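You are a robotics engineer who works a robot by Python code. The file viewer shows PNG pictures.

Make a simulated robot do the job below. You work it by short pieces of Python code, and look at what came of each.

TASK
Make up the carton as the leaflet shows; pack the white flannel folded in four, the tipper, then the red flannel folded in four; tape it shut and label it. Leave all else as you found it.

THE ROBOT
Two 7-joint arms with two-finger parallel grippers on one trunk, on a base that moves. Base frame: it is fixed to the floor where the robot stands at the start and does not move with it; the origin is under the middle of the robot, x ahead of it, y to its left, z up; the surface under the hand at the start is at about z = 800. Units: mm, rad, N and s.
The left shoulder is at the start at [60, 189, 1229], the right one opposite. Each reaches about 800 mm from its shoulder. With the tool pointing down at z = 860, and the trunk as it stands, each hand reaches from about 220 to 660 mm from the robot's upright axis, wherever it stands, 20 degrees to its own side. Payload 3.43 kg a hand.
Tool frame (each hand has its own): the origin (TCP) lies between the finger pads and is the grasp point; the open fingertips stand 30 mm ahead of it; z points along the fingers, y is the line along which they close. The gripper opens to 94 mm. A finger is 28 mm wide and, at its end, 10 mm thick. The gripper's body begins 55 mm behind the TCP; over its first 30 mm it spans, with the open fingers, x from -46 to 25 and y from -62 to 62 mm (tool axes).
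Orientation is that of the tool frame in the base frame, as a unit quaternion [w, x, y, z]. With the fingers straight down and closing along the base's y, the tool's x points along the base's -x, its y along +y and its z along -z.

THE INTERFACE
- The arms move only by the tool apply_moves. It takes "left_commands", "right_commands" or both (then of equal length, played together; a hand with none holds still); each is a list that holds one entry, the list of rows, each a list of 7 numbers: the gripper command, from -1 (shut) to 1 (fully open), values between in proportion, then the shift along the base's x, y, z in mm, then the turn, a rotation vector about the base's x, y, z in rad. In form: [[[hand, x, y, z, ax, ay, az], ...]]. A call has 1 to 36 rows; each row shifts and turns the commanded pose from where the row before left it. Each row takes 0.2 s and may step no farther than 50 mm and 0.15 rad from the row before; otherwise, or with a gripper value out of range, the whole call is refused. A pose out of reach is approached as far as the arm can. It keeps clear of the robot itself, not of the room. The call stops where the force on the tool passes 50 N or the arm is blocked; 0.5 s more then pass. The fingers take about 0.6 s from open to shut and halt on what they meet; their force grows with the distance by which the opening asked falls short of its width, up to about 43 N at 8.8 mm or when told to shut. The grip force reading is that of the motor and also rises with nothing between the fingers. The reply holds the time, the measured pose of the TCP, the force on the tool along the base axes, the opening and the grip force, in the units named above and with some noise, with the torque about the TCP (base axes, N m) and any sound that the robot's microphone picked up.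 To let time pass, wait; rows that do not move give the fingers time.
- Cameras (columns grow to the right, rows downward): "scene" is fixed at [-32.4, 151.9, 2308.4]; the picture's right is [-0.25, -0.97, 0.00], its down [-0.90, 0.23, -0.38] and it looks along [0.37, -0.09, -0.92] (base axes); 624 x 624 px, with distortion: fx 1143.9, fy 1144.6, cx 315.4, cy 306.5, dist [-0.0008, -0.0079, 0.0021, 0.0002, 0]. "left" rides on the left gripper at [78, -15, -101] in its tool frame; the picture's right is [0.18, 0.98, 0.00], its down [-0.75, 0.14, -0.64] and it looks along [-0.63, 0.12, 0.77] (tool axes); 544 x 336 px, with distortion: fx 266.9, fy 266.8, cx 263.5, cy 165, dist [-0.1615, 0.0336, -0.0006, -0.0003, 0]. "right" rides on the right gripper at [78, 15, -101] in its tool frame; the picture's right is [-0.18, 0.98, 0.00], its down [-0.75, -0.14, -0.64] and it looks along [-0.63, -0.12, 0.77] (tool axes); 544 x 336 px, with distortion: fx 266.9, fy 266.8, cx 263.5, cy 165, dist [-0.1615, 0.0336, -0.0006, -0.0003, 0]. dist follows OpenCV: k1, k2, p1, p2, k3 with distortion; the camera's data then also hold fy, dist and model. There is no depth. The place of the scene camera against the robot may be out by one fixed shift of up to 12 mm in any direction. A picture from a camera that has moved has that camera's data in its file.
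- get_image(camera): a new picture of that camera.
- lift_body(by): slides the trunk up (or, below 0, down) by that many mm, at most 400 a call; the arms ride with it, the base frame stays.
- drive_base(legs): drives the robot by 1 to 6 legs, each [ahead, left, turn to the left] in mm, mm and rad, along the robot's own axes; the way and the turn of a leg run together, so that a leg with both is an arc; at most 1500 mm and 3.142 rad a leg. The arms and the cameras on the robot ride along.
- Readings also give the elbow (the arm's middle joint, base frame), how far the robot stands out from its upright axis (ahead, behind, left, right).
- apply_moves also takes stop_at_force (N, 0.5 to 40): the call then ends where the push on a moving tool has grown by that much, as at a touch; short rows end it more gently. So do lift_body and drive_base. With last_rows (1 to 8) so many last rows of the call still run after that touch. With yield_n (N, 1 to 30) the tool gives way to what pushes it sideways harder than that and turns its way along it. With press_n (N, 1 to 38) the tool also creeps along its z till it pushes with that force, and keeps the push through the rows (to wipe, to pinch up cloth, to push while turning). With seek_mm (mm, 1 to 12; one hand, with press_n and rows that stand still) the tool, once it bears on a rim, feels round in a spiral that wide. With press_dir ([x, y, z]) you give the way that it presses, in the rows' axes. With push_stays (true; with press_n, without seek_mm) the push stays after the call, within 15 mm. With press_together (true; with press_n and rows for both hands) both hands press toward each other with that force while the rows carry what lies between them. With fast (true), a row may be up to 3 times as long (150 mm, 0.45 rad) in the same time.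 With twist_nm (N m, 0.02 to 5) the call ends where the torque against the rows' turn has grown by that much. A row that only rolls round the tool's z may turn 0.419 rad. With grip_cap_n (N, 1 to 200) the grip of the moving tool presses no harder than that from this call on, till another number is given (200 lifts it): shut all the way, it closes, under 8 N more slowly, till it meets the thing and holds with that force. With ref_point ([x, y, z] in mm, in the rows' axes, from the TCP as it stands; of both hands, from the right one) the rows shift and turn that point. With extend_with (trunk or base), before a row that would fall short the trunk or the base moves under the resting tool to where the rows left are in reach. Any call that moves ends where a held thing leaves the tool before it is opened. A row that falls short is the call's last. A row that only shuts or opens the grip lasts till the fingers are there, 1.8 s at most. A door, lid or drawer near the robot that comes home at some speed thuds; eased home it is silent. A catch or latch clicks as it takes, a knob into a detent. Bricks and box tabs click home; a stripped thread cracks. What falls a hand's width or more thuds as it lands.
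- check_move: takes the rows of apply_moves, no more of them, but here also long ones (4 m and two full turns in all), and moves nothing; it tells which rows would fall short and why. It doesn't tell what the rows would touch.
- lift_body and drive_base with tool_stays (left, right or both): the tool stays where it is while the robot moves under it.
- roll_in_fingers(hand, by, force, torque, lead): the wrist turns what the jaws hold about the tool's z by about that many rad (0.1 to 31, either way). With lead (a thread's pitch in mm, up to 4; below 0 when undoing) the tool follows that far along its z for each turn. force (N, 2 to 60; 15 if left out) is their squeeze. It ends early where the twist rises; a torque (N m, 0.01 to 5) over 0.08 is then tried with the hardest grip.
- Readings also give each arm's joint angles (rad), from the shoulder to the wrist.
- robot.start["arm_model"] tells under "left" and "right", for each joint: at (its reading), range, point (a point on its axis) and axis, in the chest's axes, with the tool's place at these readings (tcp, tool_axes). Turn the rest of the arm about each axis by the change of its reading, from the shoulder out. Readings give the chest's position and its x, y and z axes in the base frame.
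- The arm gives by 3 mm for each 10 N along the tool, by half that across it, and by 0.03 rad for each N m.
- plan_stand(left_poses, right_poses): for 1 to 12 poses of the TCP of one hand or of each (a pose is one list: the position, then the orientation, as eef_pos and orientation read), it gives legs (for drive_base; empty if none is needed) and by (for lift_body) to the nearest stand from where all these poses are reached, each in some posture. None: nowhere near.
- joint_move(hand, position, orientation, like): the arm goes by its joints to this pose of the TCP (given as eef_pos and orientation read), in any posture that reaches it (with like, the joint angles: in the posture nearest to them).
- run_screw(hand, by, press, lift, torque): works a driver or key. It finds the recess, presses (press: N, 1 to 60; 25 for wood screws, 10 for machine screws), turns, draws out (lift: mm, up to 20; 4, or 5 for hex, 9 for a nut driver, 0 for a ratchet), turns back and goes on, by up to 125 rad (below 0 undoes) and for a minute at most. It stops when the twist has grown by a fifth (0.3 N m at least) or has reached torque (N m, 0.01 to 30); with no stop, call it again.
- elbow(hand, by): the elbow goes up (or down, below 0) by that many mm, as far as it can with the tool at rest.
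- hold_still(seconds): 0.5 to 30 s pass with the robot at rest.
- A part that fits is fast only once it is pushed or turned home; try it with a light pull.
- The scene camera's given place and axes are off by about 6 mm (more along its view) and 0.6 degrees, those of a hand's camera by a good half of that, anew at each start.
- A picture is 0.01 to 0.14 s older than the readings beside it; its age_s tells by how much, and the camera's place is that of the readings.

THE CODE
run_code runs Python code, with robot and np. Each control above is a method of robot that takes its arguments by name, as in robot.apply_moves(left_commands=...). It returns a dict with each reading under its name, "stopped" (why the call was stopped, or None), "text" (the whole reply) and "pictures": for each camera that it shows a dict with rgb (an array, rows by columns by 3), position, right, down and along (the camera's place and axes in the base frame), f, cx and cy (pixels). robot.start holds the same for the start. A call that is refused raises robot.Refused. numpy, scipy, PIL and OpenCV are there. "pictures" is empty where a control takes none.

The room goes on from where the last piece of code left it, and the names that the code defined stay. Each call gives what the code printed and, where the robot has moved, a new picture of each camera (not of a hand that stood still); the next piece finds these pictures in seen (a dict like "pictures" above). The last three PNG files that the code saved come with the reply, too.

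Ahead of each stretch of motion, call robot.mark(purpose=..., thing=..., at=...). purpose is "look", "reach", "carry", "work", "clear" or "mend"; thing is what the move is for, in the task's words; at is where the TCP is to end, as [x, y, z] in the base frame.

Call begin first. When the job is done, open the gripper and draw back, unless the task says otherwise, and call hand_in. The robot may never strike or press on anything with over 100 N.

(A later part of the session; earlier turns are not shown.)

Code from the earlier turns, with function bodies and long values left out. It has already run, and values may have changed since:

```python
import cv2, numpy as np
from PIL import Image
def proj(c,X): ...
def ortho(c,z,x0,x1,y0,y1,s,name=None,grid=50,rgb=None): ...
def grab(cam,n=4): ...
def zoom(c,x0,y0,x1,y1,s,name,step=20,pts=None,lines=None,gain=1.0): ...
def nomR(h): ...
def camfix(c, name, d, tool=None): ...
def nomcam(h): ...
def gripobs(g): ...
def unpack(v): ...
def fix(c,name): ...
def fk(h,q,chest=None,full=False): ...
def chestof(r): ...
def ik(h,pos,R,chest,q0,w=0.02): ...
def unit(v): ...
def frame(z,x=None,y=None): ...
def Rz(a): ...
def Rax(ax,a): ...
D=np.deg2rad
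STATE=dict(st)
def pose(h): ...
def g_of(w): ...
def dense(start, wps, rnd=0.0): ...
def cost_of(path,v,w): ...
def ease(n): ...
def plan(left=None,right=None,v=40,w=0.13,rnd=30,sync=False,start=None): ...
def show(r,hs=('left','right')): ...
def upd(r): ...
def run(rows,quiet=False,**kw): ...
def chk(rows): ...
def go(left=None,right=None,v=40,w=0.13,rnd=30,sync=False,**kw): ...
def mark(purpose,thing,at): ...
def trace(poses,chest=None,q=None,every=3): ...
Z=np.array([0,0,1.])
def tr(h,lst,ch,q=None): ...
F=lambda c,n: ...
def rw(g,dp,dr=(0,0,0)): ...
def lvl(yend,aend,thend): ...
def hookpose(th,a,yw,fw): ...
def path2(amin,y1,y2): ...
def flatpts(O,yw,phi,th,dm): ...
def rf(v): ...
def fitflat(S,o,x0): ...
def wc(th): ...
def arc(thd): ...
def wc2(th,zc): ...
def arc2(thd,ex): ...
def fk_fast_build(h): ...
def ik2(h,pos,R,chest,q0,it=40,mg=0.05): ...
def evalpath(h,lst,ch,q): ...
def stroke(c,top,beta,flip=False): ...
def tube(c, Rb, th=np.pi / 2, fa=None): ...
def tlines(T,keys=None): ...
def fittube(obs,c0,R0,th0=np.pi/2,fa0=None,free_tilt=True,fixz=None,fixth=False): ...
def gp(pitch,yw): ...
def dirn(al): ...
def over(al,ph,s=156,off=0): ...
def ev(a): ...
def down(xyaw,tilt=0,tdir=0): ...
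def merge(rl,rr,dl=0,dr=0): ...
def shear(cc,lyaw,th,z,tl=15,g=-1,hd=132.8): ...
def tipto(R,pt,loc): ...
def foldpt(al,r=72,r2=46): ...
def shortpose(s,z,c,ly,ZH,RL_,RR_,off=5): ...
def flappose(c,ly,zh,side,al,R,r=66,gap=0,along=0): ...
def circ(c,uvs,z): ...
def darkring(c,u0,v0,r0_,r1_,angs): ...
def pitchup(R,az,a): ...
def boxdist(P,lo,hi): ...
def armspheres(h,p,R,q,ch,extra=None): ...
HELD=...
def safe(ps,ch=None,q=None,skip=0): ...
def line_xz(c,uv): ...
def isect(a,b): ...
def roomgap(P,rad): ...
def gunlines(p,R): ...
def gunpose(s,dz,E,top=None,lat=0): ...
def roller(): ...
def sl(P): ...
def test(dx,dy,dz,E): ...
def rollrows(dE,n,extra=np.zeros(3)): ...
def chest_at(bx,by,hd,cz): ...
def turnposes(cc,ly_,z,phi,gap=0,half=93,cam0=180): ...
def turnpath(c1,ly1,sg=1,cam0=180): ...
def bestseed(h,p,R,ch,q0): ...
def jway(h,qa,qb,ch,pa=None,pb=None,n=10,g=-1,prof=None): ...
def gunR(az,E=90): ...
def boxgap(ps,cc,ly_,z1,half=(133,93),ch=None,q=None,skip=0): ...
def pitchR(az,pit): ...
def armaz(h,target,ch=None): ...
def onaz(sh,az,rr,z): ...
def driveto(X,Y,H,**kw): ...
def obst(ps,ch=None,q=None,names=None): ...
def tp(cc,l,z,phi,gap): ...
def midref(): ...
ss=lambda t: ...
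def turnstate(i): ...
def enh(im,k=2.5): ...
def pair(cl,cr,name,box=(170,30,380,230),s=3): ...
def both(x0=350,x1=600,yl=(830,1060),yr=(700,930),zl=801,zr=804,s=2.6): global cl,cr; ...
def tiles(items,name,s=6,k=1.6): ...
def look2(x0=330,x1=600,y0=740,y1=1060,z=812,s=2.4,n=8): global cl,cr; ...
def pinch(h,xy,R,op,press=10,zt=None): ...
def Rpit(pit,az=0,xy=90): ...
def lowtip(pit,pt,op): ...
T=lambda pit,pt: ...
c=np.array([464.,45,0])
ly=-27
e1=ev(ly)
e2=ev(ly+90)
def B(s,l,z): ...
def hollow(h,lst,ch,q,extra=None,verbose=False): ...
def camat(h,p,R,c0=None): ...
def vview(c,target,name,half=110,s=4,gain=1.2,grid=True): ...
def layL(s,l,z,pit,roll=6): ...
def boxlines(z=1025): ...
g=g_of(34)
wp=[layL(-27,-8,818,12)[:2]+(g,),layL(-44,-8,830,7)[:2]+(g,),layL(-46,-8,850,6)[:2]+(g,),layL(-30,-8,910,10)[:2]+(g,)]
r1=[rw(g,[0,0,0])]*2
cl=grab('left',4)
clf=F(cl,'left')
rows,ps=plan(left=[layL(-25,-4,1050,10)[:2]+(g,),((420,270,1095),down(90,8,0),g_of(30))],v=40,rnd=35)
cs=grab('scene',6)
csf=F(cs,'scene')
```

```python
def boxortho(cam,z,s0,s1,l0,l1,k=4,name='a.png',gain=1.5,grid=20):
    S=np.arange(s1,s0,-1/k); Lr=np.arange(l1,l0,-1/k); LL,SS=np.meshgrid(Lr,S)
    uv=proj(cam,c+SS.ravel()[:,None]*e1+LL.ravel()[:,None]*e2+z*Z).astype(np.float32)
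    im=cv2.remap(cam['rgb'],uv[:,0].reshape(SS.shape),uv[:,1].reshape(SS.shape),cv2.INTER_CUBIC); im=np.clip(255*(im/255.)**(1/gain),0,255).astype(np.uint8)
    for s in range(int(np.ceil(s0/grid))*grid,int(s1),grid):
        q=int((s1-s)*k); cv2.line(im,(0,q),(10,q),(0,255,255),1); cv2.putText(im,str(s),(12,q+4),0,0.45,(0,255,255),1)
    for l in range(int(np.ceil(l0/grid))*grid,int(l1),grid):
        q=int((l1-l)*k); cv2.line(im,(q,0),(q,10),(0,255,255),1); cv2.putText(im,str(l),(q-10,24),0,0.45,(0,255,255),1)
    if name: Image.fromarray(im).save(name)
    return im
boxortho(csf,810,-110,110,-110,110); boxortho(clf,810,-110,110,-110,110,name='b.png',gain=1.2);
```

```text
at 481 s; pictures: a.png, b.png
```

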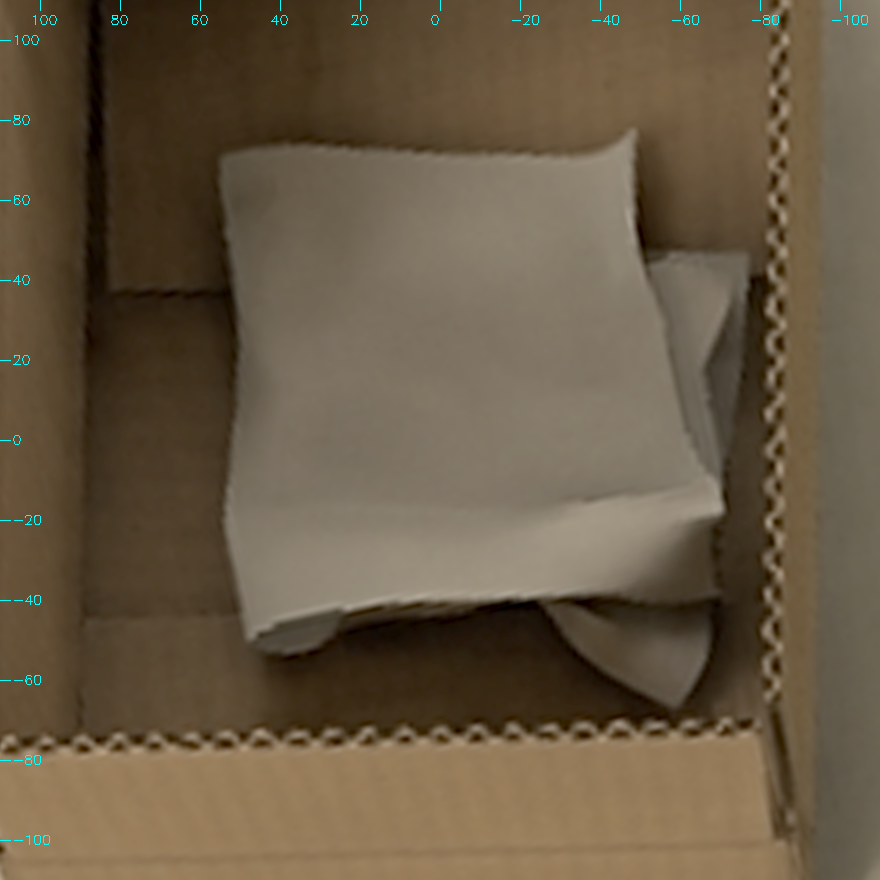

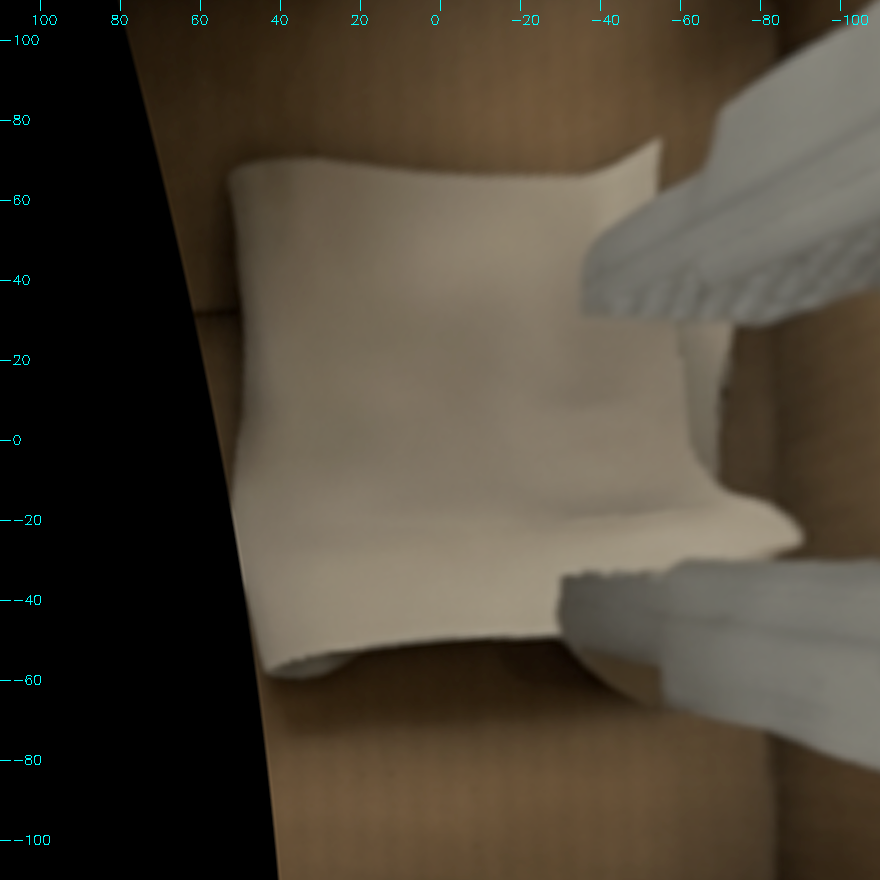

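```python
cs=grab('scene',16); csf=F(cs,'scene')
tiles([(cs,(315,345,385,465))],'a.png',s=9,k=2.5)
tiles([(cl,(190,80,350,165))],'b.png',s=7,k=2.0)
```

```text
at 481 s; pictures: a.png, b.png
```

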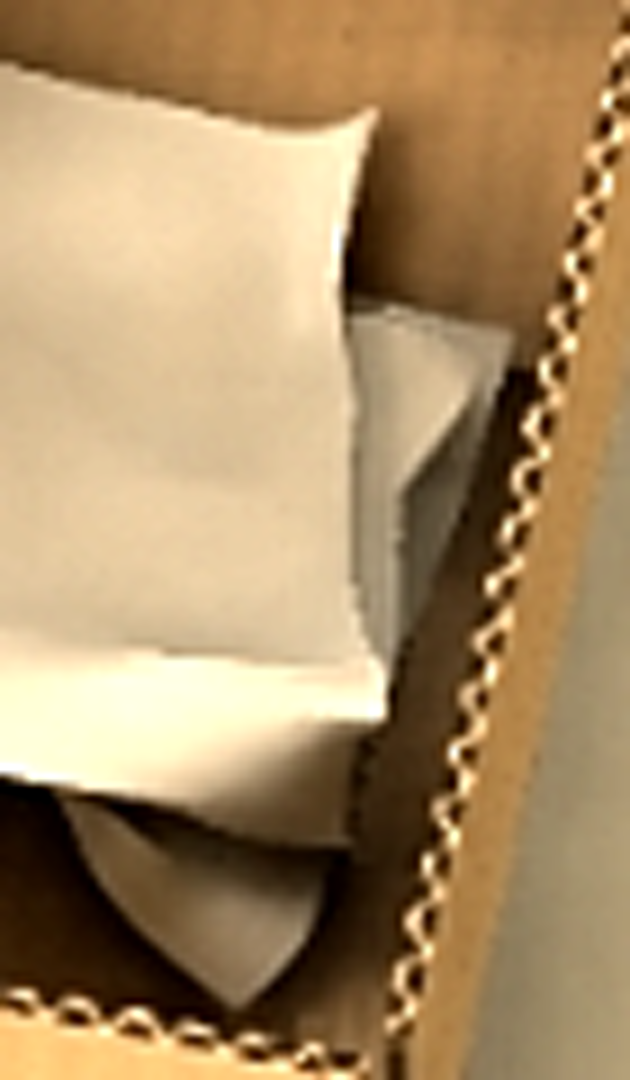

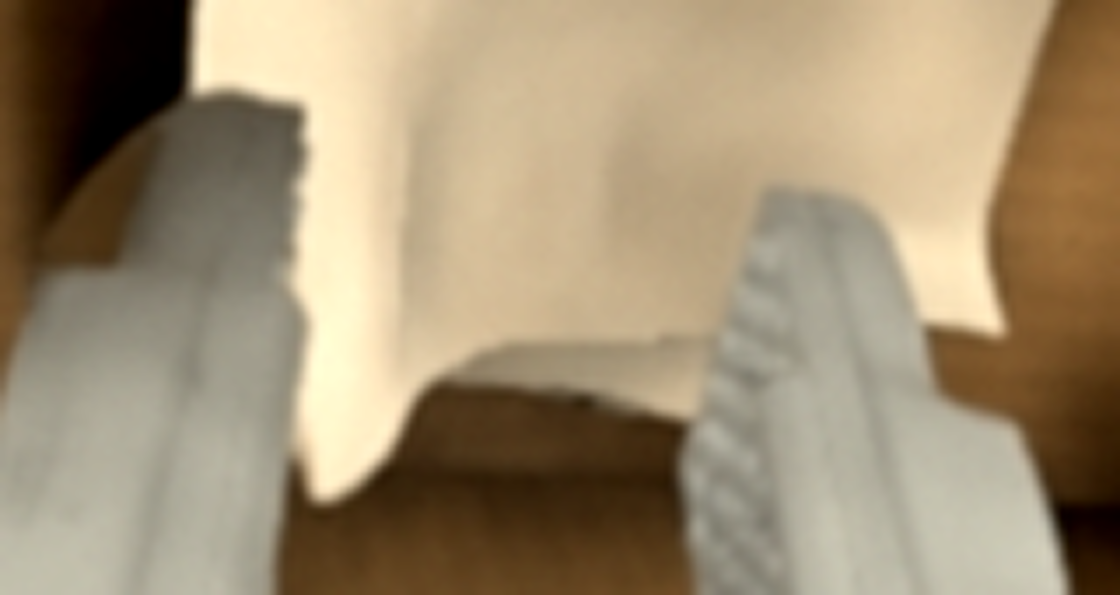

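```python
def tipL(s,l,z,pit,roll,loc=(0,-7,30),g=-1):
    R=Rax(e1,D(roll))@Rax(e2,-D(pit))@down(ly+90); return (tipto(R,B(s,l,z),loc),R,g)
wp=[tipL(45,-14,1062,12,3),tipL(62,-20,950,12,2),tipL(63,-22,835,12,1),tipL(63,-22,816,12,1)]
mark('mend','white flannel',wp[-1][0])
rows,ps=plan(left=wp,v=38,rnd=30); print(hollow('left',ps['left'],chestof(STATE),STATE['left_joint angles'])[0]); safe(ps); chk(rows)
print(hollow('left',[tipL(53,-44,807,12,-5),tipL(0,-44,825,6,-5),tipL(-55,-44,815,3,-5)],chestof(STATE),STATE['left_joint angles'])[0])
```

```text
{'near': (53, 1, 22), 'far': (11, 12, 20), 'left': (8, 12, 26), 'right': (14, 14, 17)}
gaps {('left', 'table'): (12, 14), 'arms': (108, 7)}
15 rows: every row is in reach
{'near': (8, 2, 19), 'far': (21, 0, 16), 'left': (14, 2, 27), 'right': (0, 0, 14)}
at 481 s; pictures: scene
```

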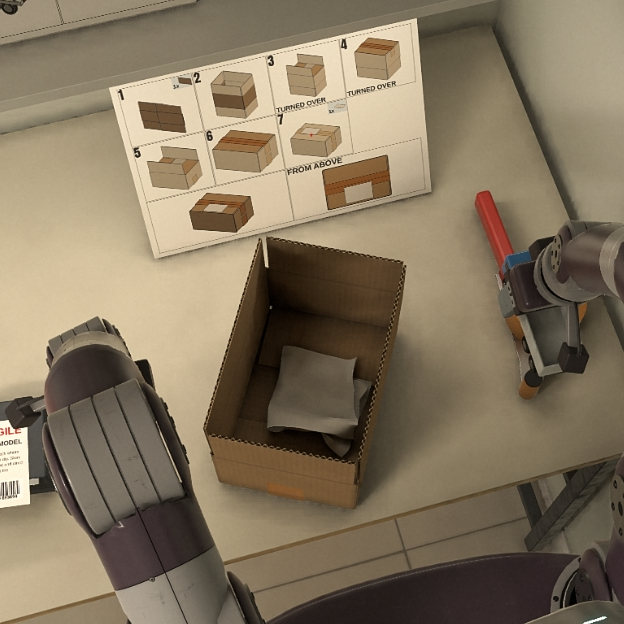

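```python
wp=[tipL(42,-14,1062,12,3),tipL(58,-21,950,12,2),tipL(59,-24,822,12,1)]
rows,ps=plan(left=wp,v=38,rnd=30); r=run(rows)
cl=grab('left',4); clf=F(cl,'left')
boxortho(clf,808,-70,100,-100,60,k=5,name='a.png',gain=1.2);
```

```text
t=485.4 stopped: None
  left [505.7  -4.1 852.2] z [ 0.19 -0.08 -0.98] F [0.5, 0.1, -0.1] T [-0.01, 0.08, 0.0] open 0.0 19.2 q [-0.46, 1.13, 0.47, 1.13, -0.1, 0.2, -1.49]
  > left joints allow a turn about the tool's z of: [1.396, -4.538]
  > stops so far: 1
at 485 s; pictures: scene, left, a.png
```

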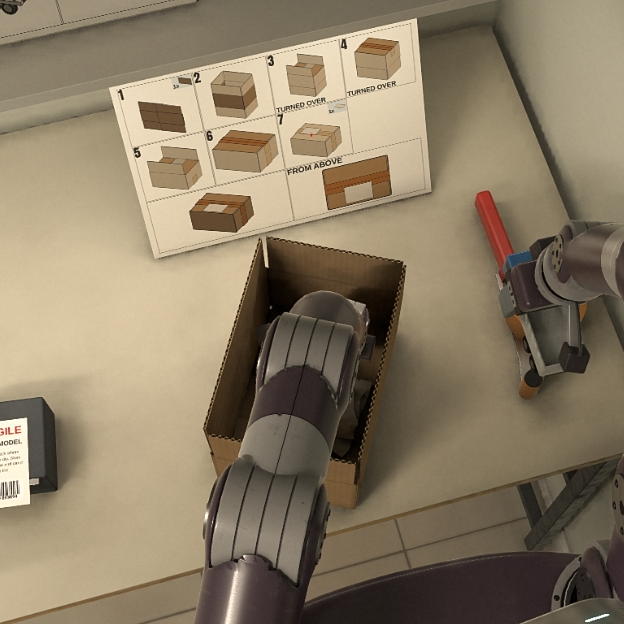

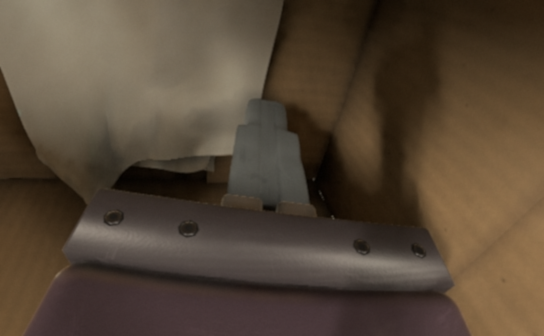

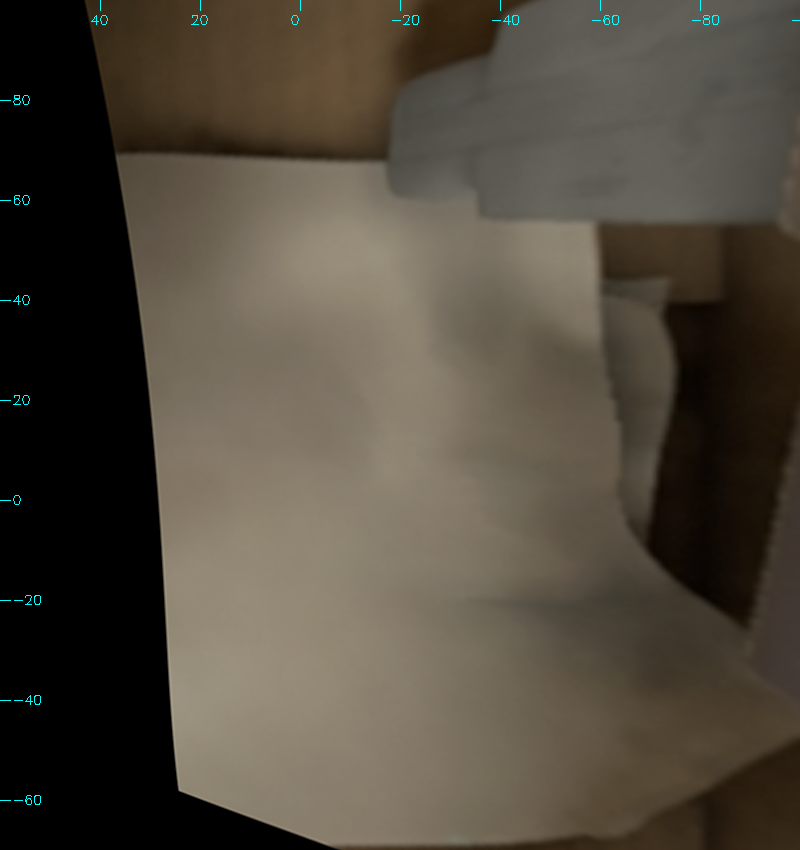

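```python
r=go(left=[tipL(58,-24,809,12,1)],v=10,quiet=True)
r=run({'left':[rw(-1,[0,0,0])]*5},press_n=3.5)
p,R=pose('left'); tp=p+R@np.array([0,-7,30]); print(((tp-c)@Rz(D(ly))).round(1))
rows,ps=plan(left=[tipL(48,-44,tp[2],12,-4)],v=5); r=run(rows,press_n=3.5)
cl=grab('left',3); clf=F(cl,'left'); boxortho(clf,808,-70,100,-100,60,k=5,name='a.png',gain=1.2);
```

```text
t=487.4 stopped: None
  left [506.5  -3.5 836.1] z [ 0.2  -0.08 -0.98] F [0.7, 1.2, 3.3] T [-0.03, 0.11, -0.01] open 0.0 19.2 q [-0.45, 1.18, 0.46, 1.1, -0.07, 0.18, -1.52]
  > left joints allow a turn about the tool's z of: [1.396, -4.538]
  > stops so far: 1
[ 59.5 -23.5 805.3]
t=489.2 stopped: None
  left [489.3 -14.1 836.8] z [ 0.16 -0.15 -0.98] F [1.4, 1.6, 4.5] T [0.04, 0.06, -0.02] open 0.0 19.3 q [-0.46, 1.13, 0.56, 1.08, 0.38, 0.18, -1.95]
  > left joints allow a turn about the tool's z of: [1.222, -5.236]
  > stops so far: 1
at 489 s; pictures: scene, left, a.png
```

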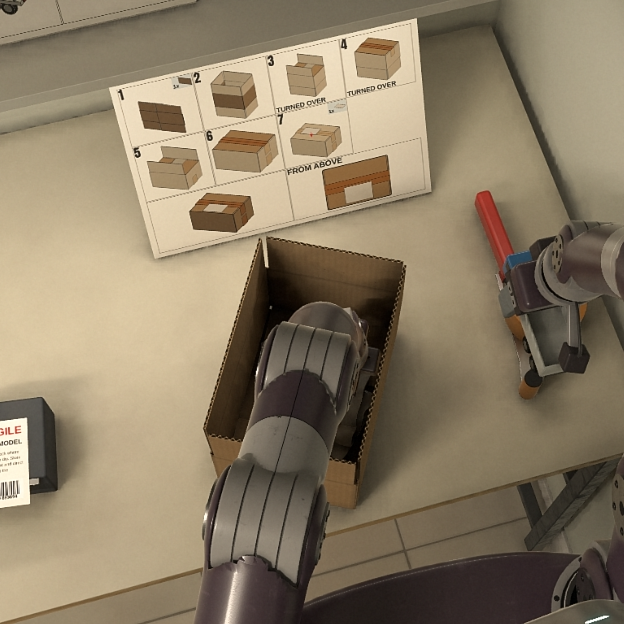

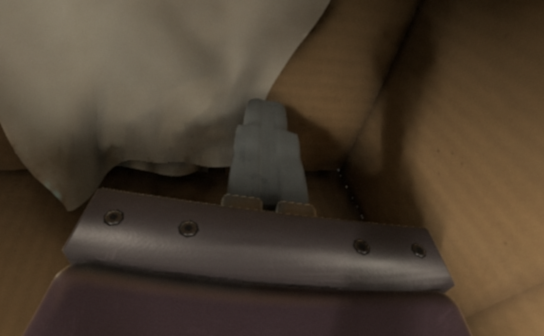

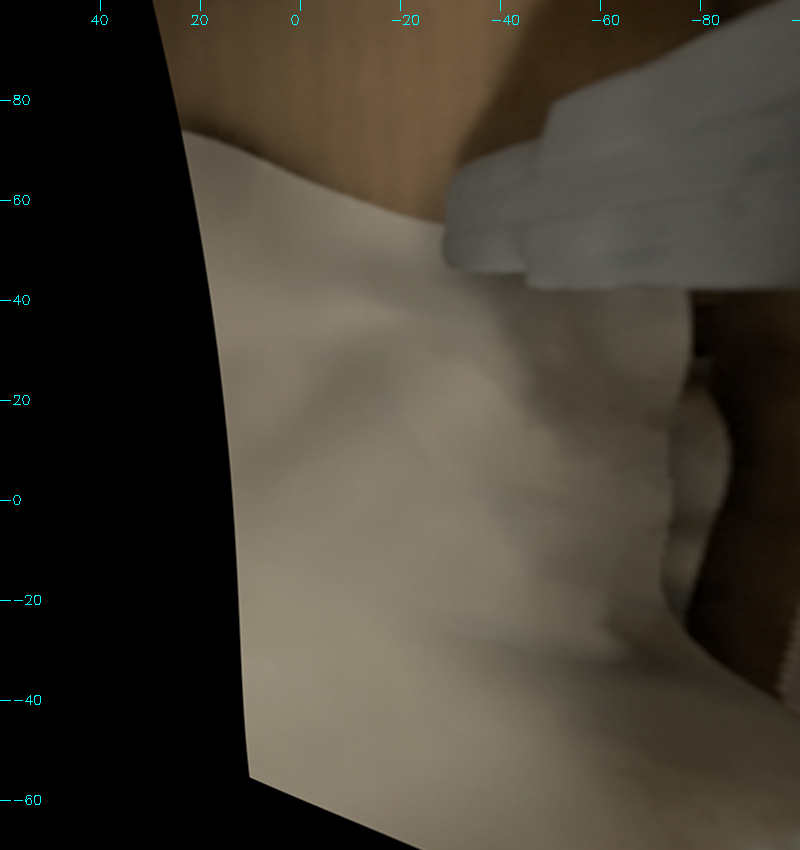

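```python
rows,ps=plan(left=[tipL(47,-43,830,12,-4),tipL(5,-38,850,8,-3)],v=20,rnd=10); r=run(rows)
cl=grab('left',3); clf=F(cl,'left'); boxortho(clf,808,-100,100,-110,70,k=5,name='a.png',gain=1.2);
```

```text
t=490.7 stopped: None
  left [453.2   8.4 878.9] z [ 0.1  -0.11 -0.99] F [0.5, 0.6, -0.2] T [-0.09, 0.07, 0.0] open 0.0 19.6 q [-0.45, 0.92, 0.61, 1.3, 0.31, 0.18, -1.89]
  > left joints allow a turn about the tool's z of: [1.222, -5.236]
  > stops so far: 1
at 491 s; pictures: scene, left, a.png
```

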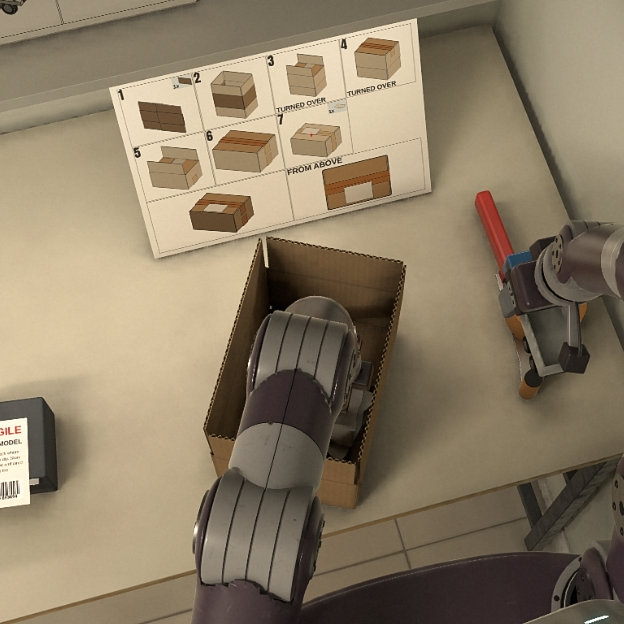

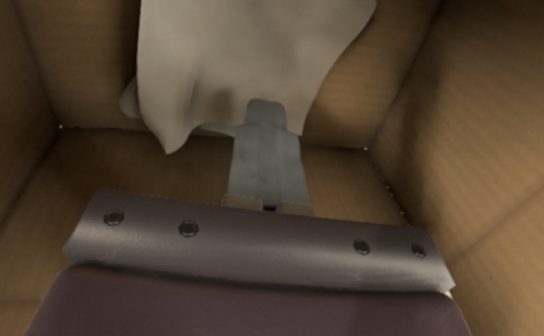

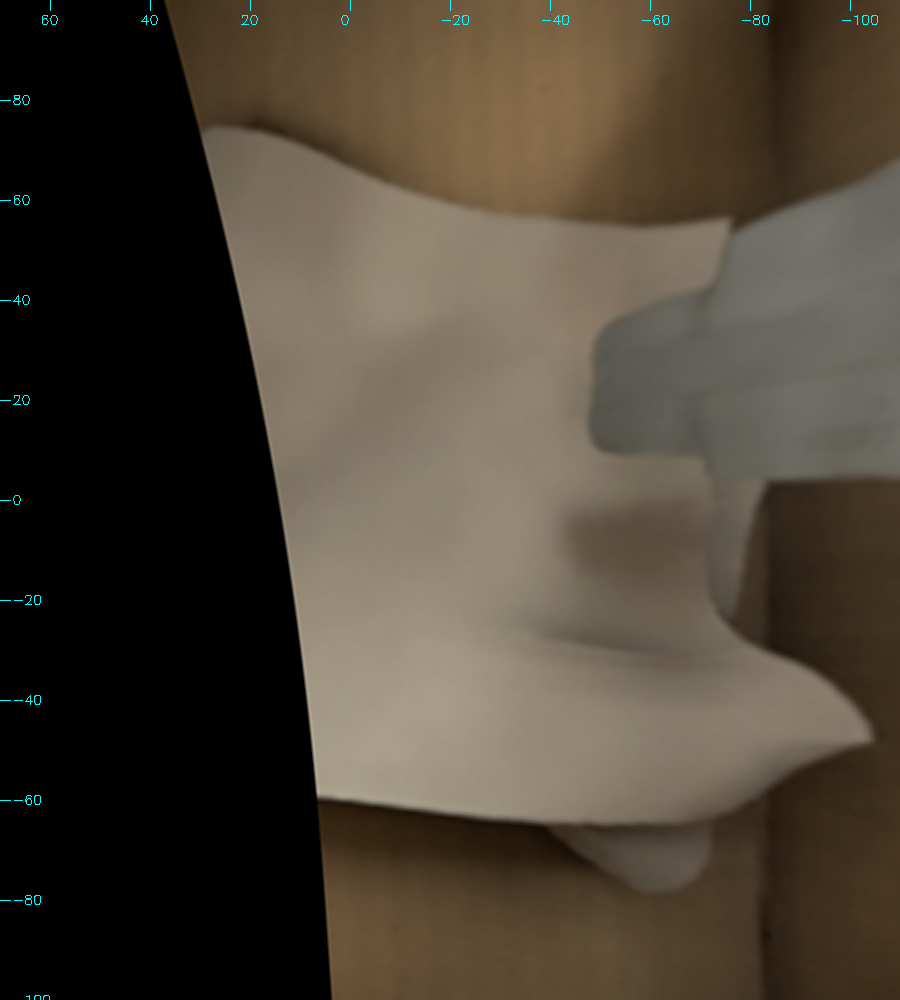

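```python
wp=[tipL(-8,-43,822,6,-5),tipL(-30,-44,815,4,-5),tipL(-62,-44,813,1,-5),tipL(-64,-42,835,1,-4),tipL(-30,-20,900,6,1)]
rows,ps=plan(left=wp,v=14,rnd=8); print(hollow('left',ps['left'],chestof(STATE),STATE['left_joint angles'])[0]); chk(rows); r=run(rows)
cl=grab('left',3); clf=F(cl,'left'); boxortho(clf,808,-100,100,-110,70,k=5,name='a.png',gain=1.2);
```

```text
{'near': (4, 6, 19), 'far': (65, 0, 16), 'left': (7, 12, 26), 'right': (1, 3, 14)}
14 rows: every row is in reach
t=493.9 stopped: None
  left [432.3  39.  929.7] z [ 0.1  -0.03 -0.99] F [0.5, 0.0, -0.3] T [-0.01, 0.07, 0.0] open 0.0 19.7 q [-0.44, 0.73, 0.58, 1.55, -0.07, 0.18, -1.54]
  > left joints allow a turn about the tool's z of: [1.396, -4.538]
  > stops so far: 1
at 494 s; pictures: scene, left, a.png
```

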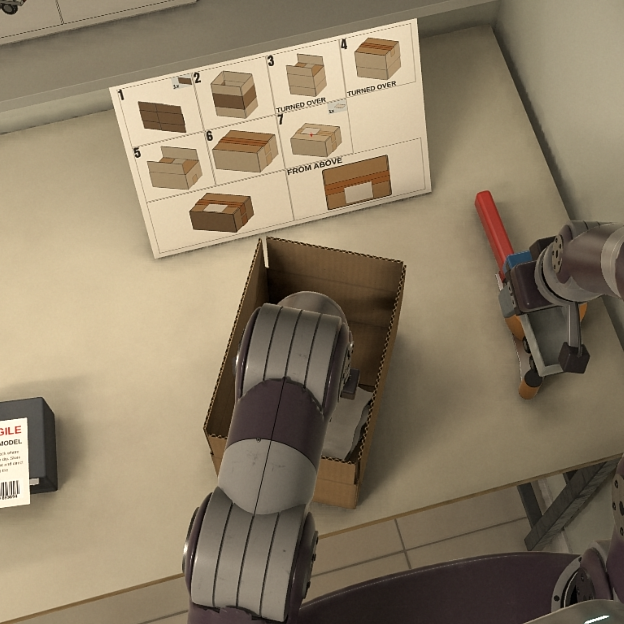

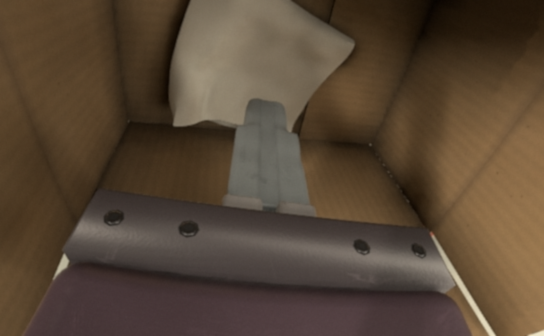

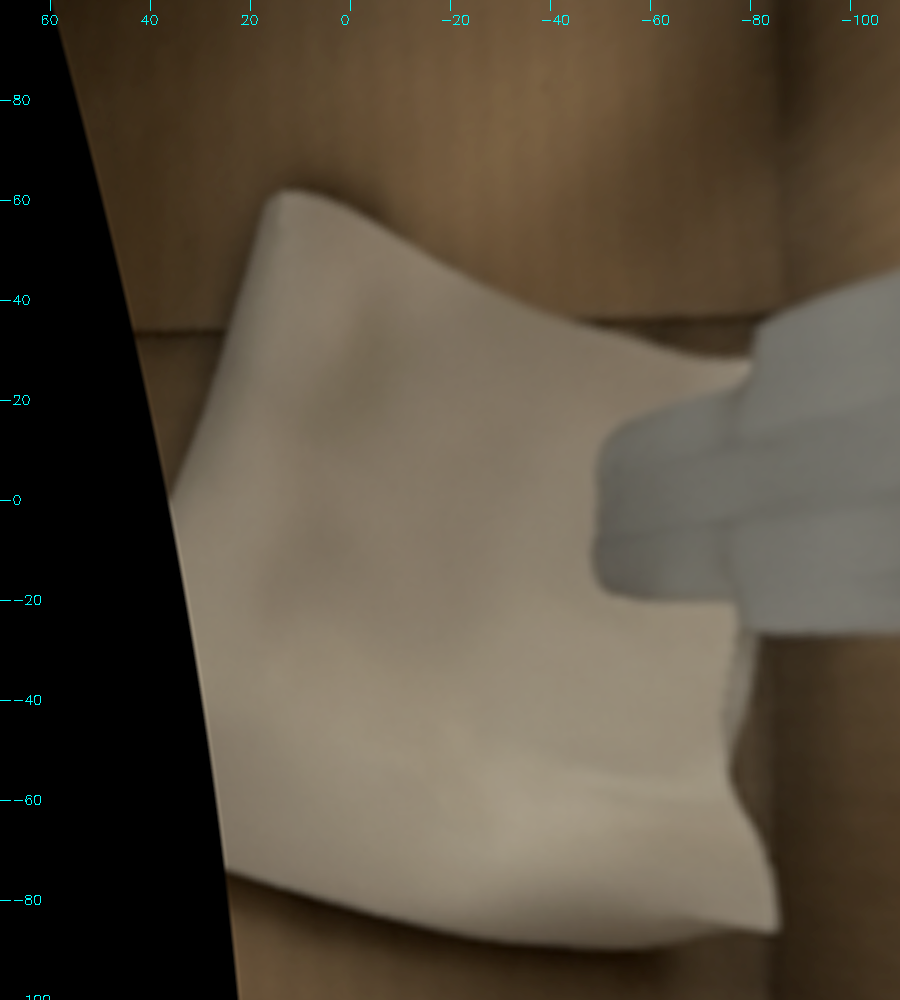

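```python
mark('clear','white flannel',(420,280,1090))
rows,ps=plan(left=[tipL(-25,-10,1055,8,2),((420,280,1095),down(90,8,0),g_of(30))],v=40,rnd=35); print(hollow('left',ps['left'],chestof(STATE),STATE['left_joint angles'])[0]); r=run(rows)
cs=grab('scene',10); csf=F(cs,'scene'); boxortho(csf,810,-120,110,-110,110,gain=1.4);
```

```text
{'near': (28, 0, 15), 'far': (93, 0, 20), 'left': (26, 0, 26), 'right': (18, 0, 16)}
t=497.3 stopped: None
  left [ 419.2  279.7 1094.8] z [ 0.13  0.   -0.99] F [0.5, 0.1, 0.1] T [-0.04, 0.08, 0.0] open 31.0 0.0 q [0.22, 0.2, 0.5, 1.9, 0.06, 0.4, -1.84]
  > left joints allow a turn about the tool's z of: [1.047, -4.712]
  > stops so far: 1
at 497 s; pictures: scene, left, a.png
```

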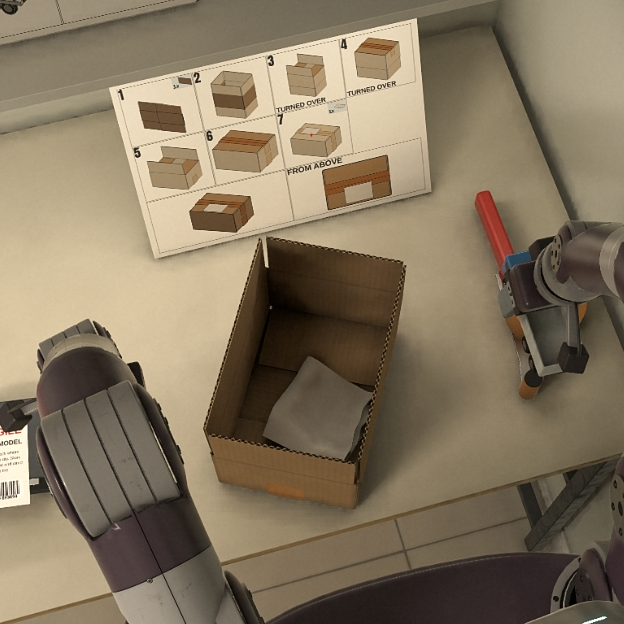

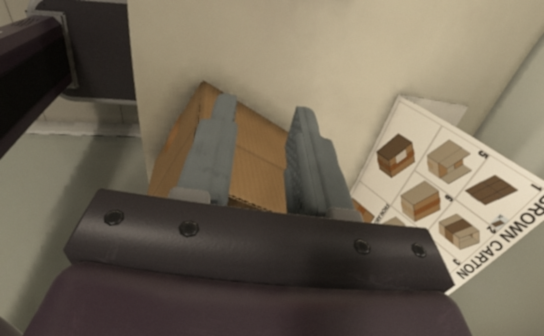

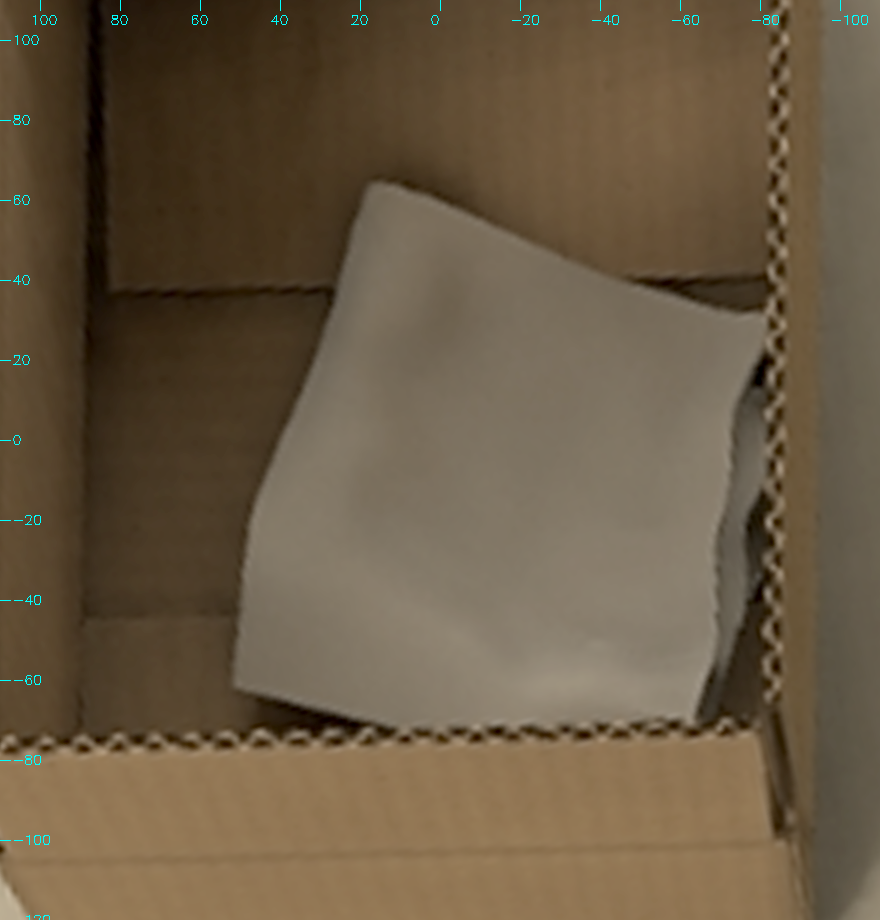

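```python
RTB=Rpit(14,ly,180); PT_=B(18,-8,856)
mark('carry','tipper',PT_)
rows,ps=plan(right=[(B(22,-12,1100),RTB,-1),(B(19,-8,980),RTB,-1),(B(18,-8,872),RTB,-1)],v=36,rnd=30)
print(hollow('right',ps['right'],chestof(STATE),STATE['right_joint angles'],extra=HELD['right'])[0]); safe(ps); chk(rows)
print([((p[0]-c)@Rz(D(ly))).round(0).tolist() for p in ps['right']])
```

```text
{'near': (12, 12, 27), 'far': (55, 4, 34), 'left': (30, 13, 16), 'right': (14, 11, 15)}
gaps {('right', 'table'): (30, 13)}
14 rows: every row is in reach
[[78.0, -227.0, 1121.0], [69.0, -193.0, 1117.0], [60.0, -159.0, 1114.0], [51.0, -125.0, 1111.0], [42.0, -91.0, 1107.0], [34.0, -56.0, 1104.0], [25.0, -23.0, 1097.0], [21.0, -11.0, 1065.0], [20.0, -10.0, 1030.0], [19.0, -9.0, 994.0], [19.0, -8.0, 959.0], [18.0, -8.0, 923.0], [18.0, -8.0, 888.0], [18.0, -8.0, 872.0]]
at 497 s; pictures: scene
```

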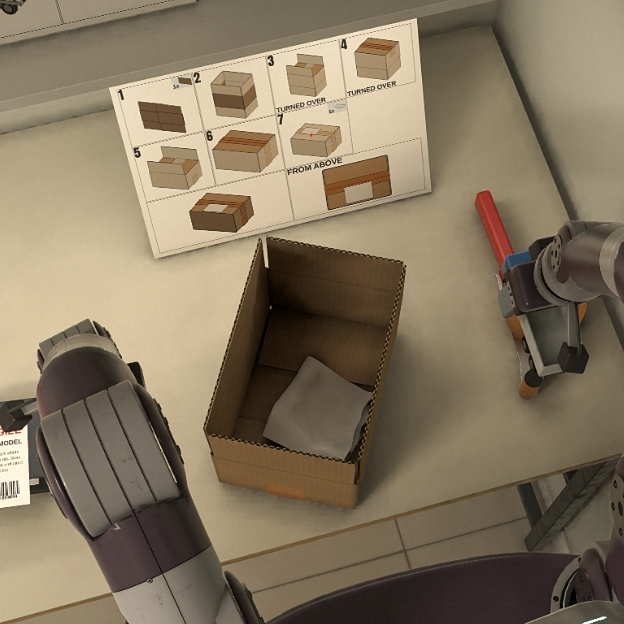

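```python
rows,ps=plan(right=[(B(25,-12,1100),RTB,-1),(B(23,-7,980),RTB,-1),(B(22,-7,872),RTB,-1)],v=36,rnd=30)
r=run(rows)
if not r['stopped']:
    r=run({'right':[rw(-1,[0,0,-3])]*10},stop_at_force=2.5)
cr=grab('right',2); Image.fromarray(cr['rgb']).resize((1088,672),Image.BICUBIC).save('a.png')
```

```text
t=501.0 stopped: None
  right [480.   30.2 871.6] z [ 0.22 -0.11 -0.97] F [0.4, -0.5, -1.0] T [0.08, 0.06, 0.01] open 56.2 11.5 q [-0.55, 1.09, 0.39, 1.31, -0.79, 0.3, 1.77]
  > right joints allow a turn about the tool's z of: [1.571, -4.887]
  > stops so far: 1
t=503.3 stopped: stopped in row 9 (right hand): the force on the tool changed by as much as was asked; the commanded pose now lies on the row's line, as far along as the tool got
  right [479.6  29.5 852.1] z [ 0.22 -0.11 -0.97] F [0.2, -0.3, 0.0] T [0.09, 0.1, 0.02] open 56.2 11.6 q [-0.55, 1.14, 0.4, 1.26, -0.81, 0.3, 1.79]
  > right joints allow a turn about the tool's z of: [1.571, -4.887]
  > stops so far: 1
  > stopped in row 9 (right hand): the force on the tool changed by as much as was asked; the commanded pose now lies on the row's line, as far along as the tool got
at 503 s; pictures: scene, right, a.png
```

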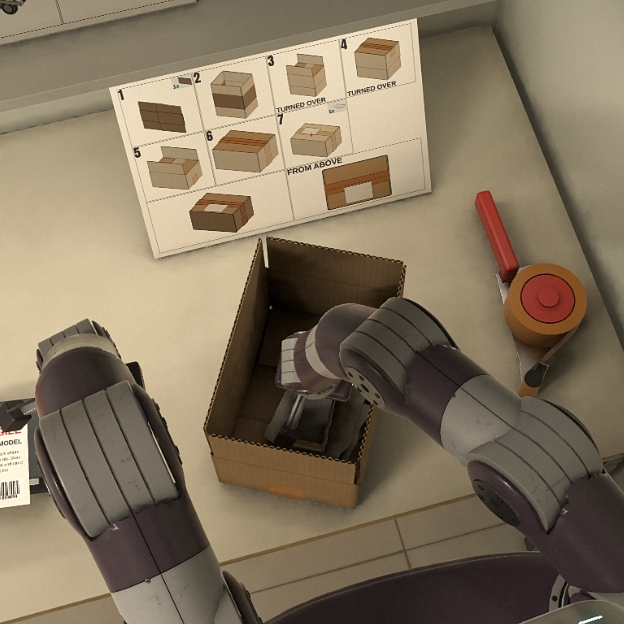

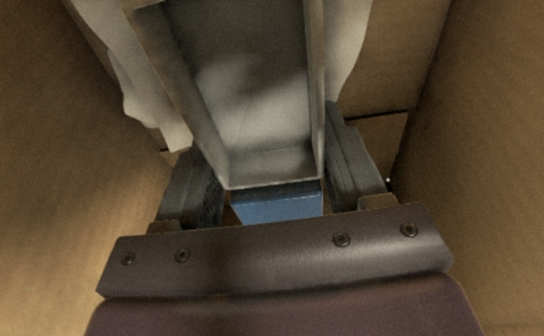

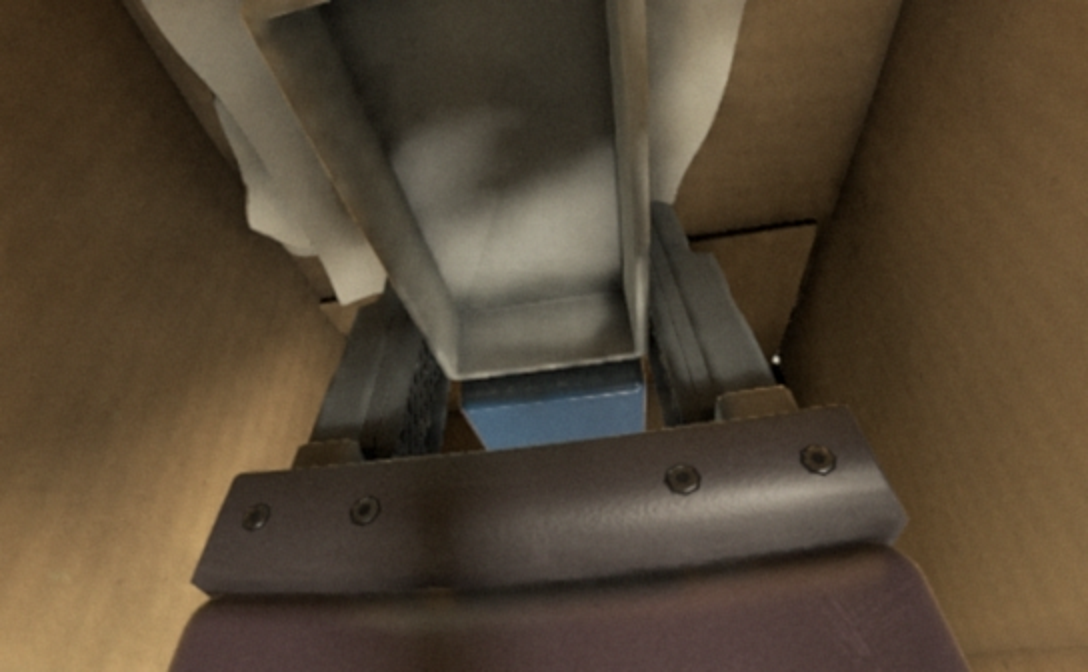

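```python
HELD['right']=None
mark('clear','tipper',(430,-120,1100))
p,R=pose('right'); g=g_of(72)
r=run({'right':[rw(g,[0,0,0])]*2},quiet=True,grip_cap_n=200)
rows,ps=plan(right=[(p+[0,0,60],R,g),(p+[3,-2,225],R,g),((430,-125,1100),down(-100,8,0),g_of(30))],v=40,w=0.145,rnd=25)
print(hollow('right',ps['right'],chestof(STATE),STATE['right_joint angles'])[0]); safe(ps); chk(rows); r=run(rows)
cs=grab('scene',6); csf=F(cs,'scene'); boxortho(csf,858,-120,110,-110,110,gain=1.4);
```

```text
{'near': (15, 1, 27), 'far': (71, 2, 16), 'left': (28, 0, 21), 'right': (15, 0, 14)}
gaps {('right', 'table'): (37, 0)}
20 rows: every row is in reach
t=509.2 stopped: None
  right [ 430.1 -124.7 1100.4] z [ 0.13  0.   -0.99] F [0.4, 0.0, -0.1] T [0.02, 0.05, 0.01] open 31.2 0.0 q [-0.13, 0.38, 0.19, 2.06, -0.04, 0.38, -1.22]
  > right joints allow a turn about the tool's z of: [4.189, -1.745]
  > stops so far: 1
at 509 s; pictures: scene, right, a.png
```

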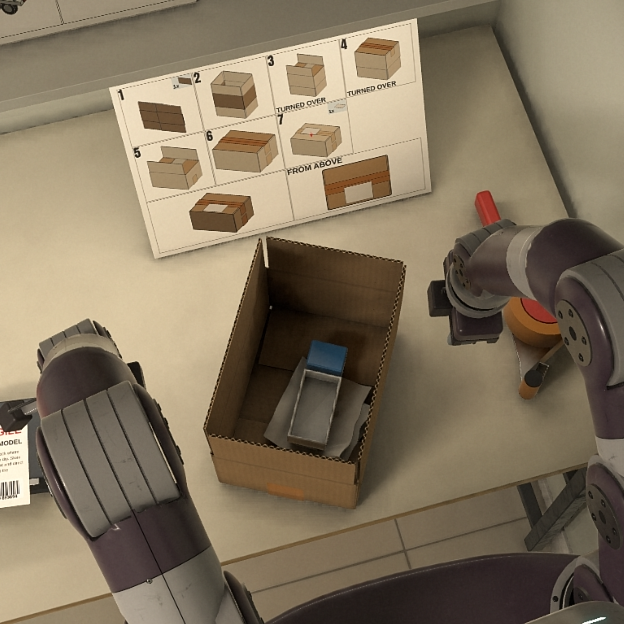

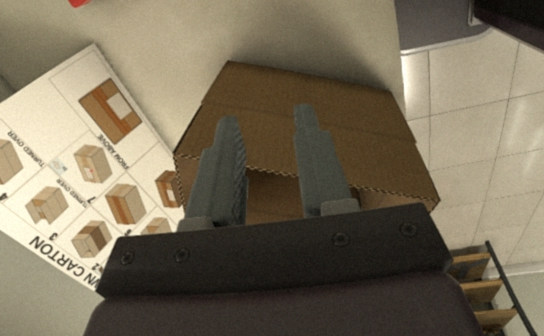

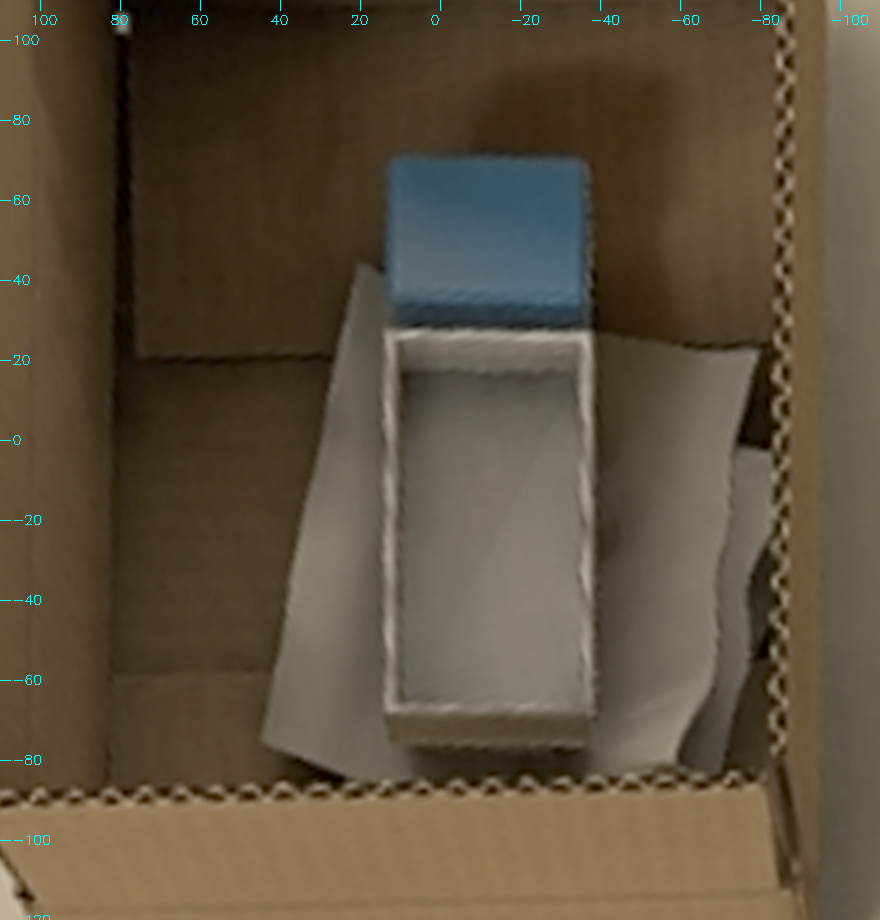

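```python
mark('reach','red flannel',(590,970,830))
r=driveto(30,850,0); r=upd(robot.lift_body(by=-66)); show(r)
cl=grab('left',4); cr=grab('right',4); clf=F(cl,'left'); crf=F(cr,'right')
a=ortho(clf,800,500,900,680,1060,2); b=ortho(crf,800,500,900,680,1060,2); Image.fromarray(np.hstack([a,b])).save('a.png')
```

```text
base [29.2, 854.4, -0.005] chest [31.6, 856.9, 1259.0]
t=515.3 stopped: None
  left [ 440.3 1117.6 1029. ] z [ 0.14  0.   -0.99] F [0.6, 0.2, -0.9] T [-0.04, 0.06, 0.0] open 31.0 0.1 q [0.22, 0.2, 0.5, 1.91, 0.06, 0.4, -1.84]
  right [ 451.4  713.3 1034.9] z [ 0.13 -0.   -0.99] F [0.2, -0.2, -0.2] T [0.05, 0.03, 0.01] open 31.2 0.1 q [-0.14, 0.38, 0.19, 2.06, -0.04, 0.38, -1.22]
  > stops so far: 1
at 515 s; pictures: scene, right, left, a.png
```

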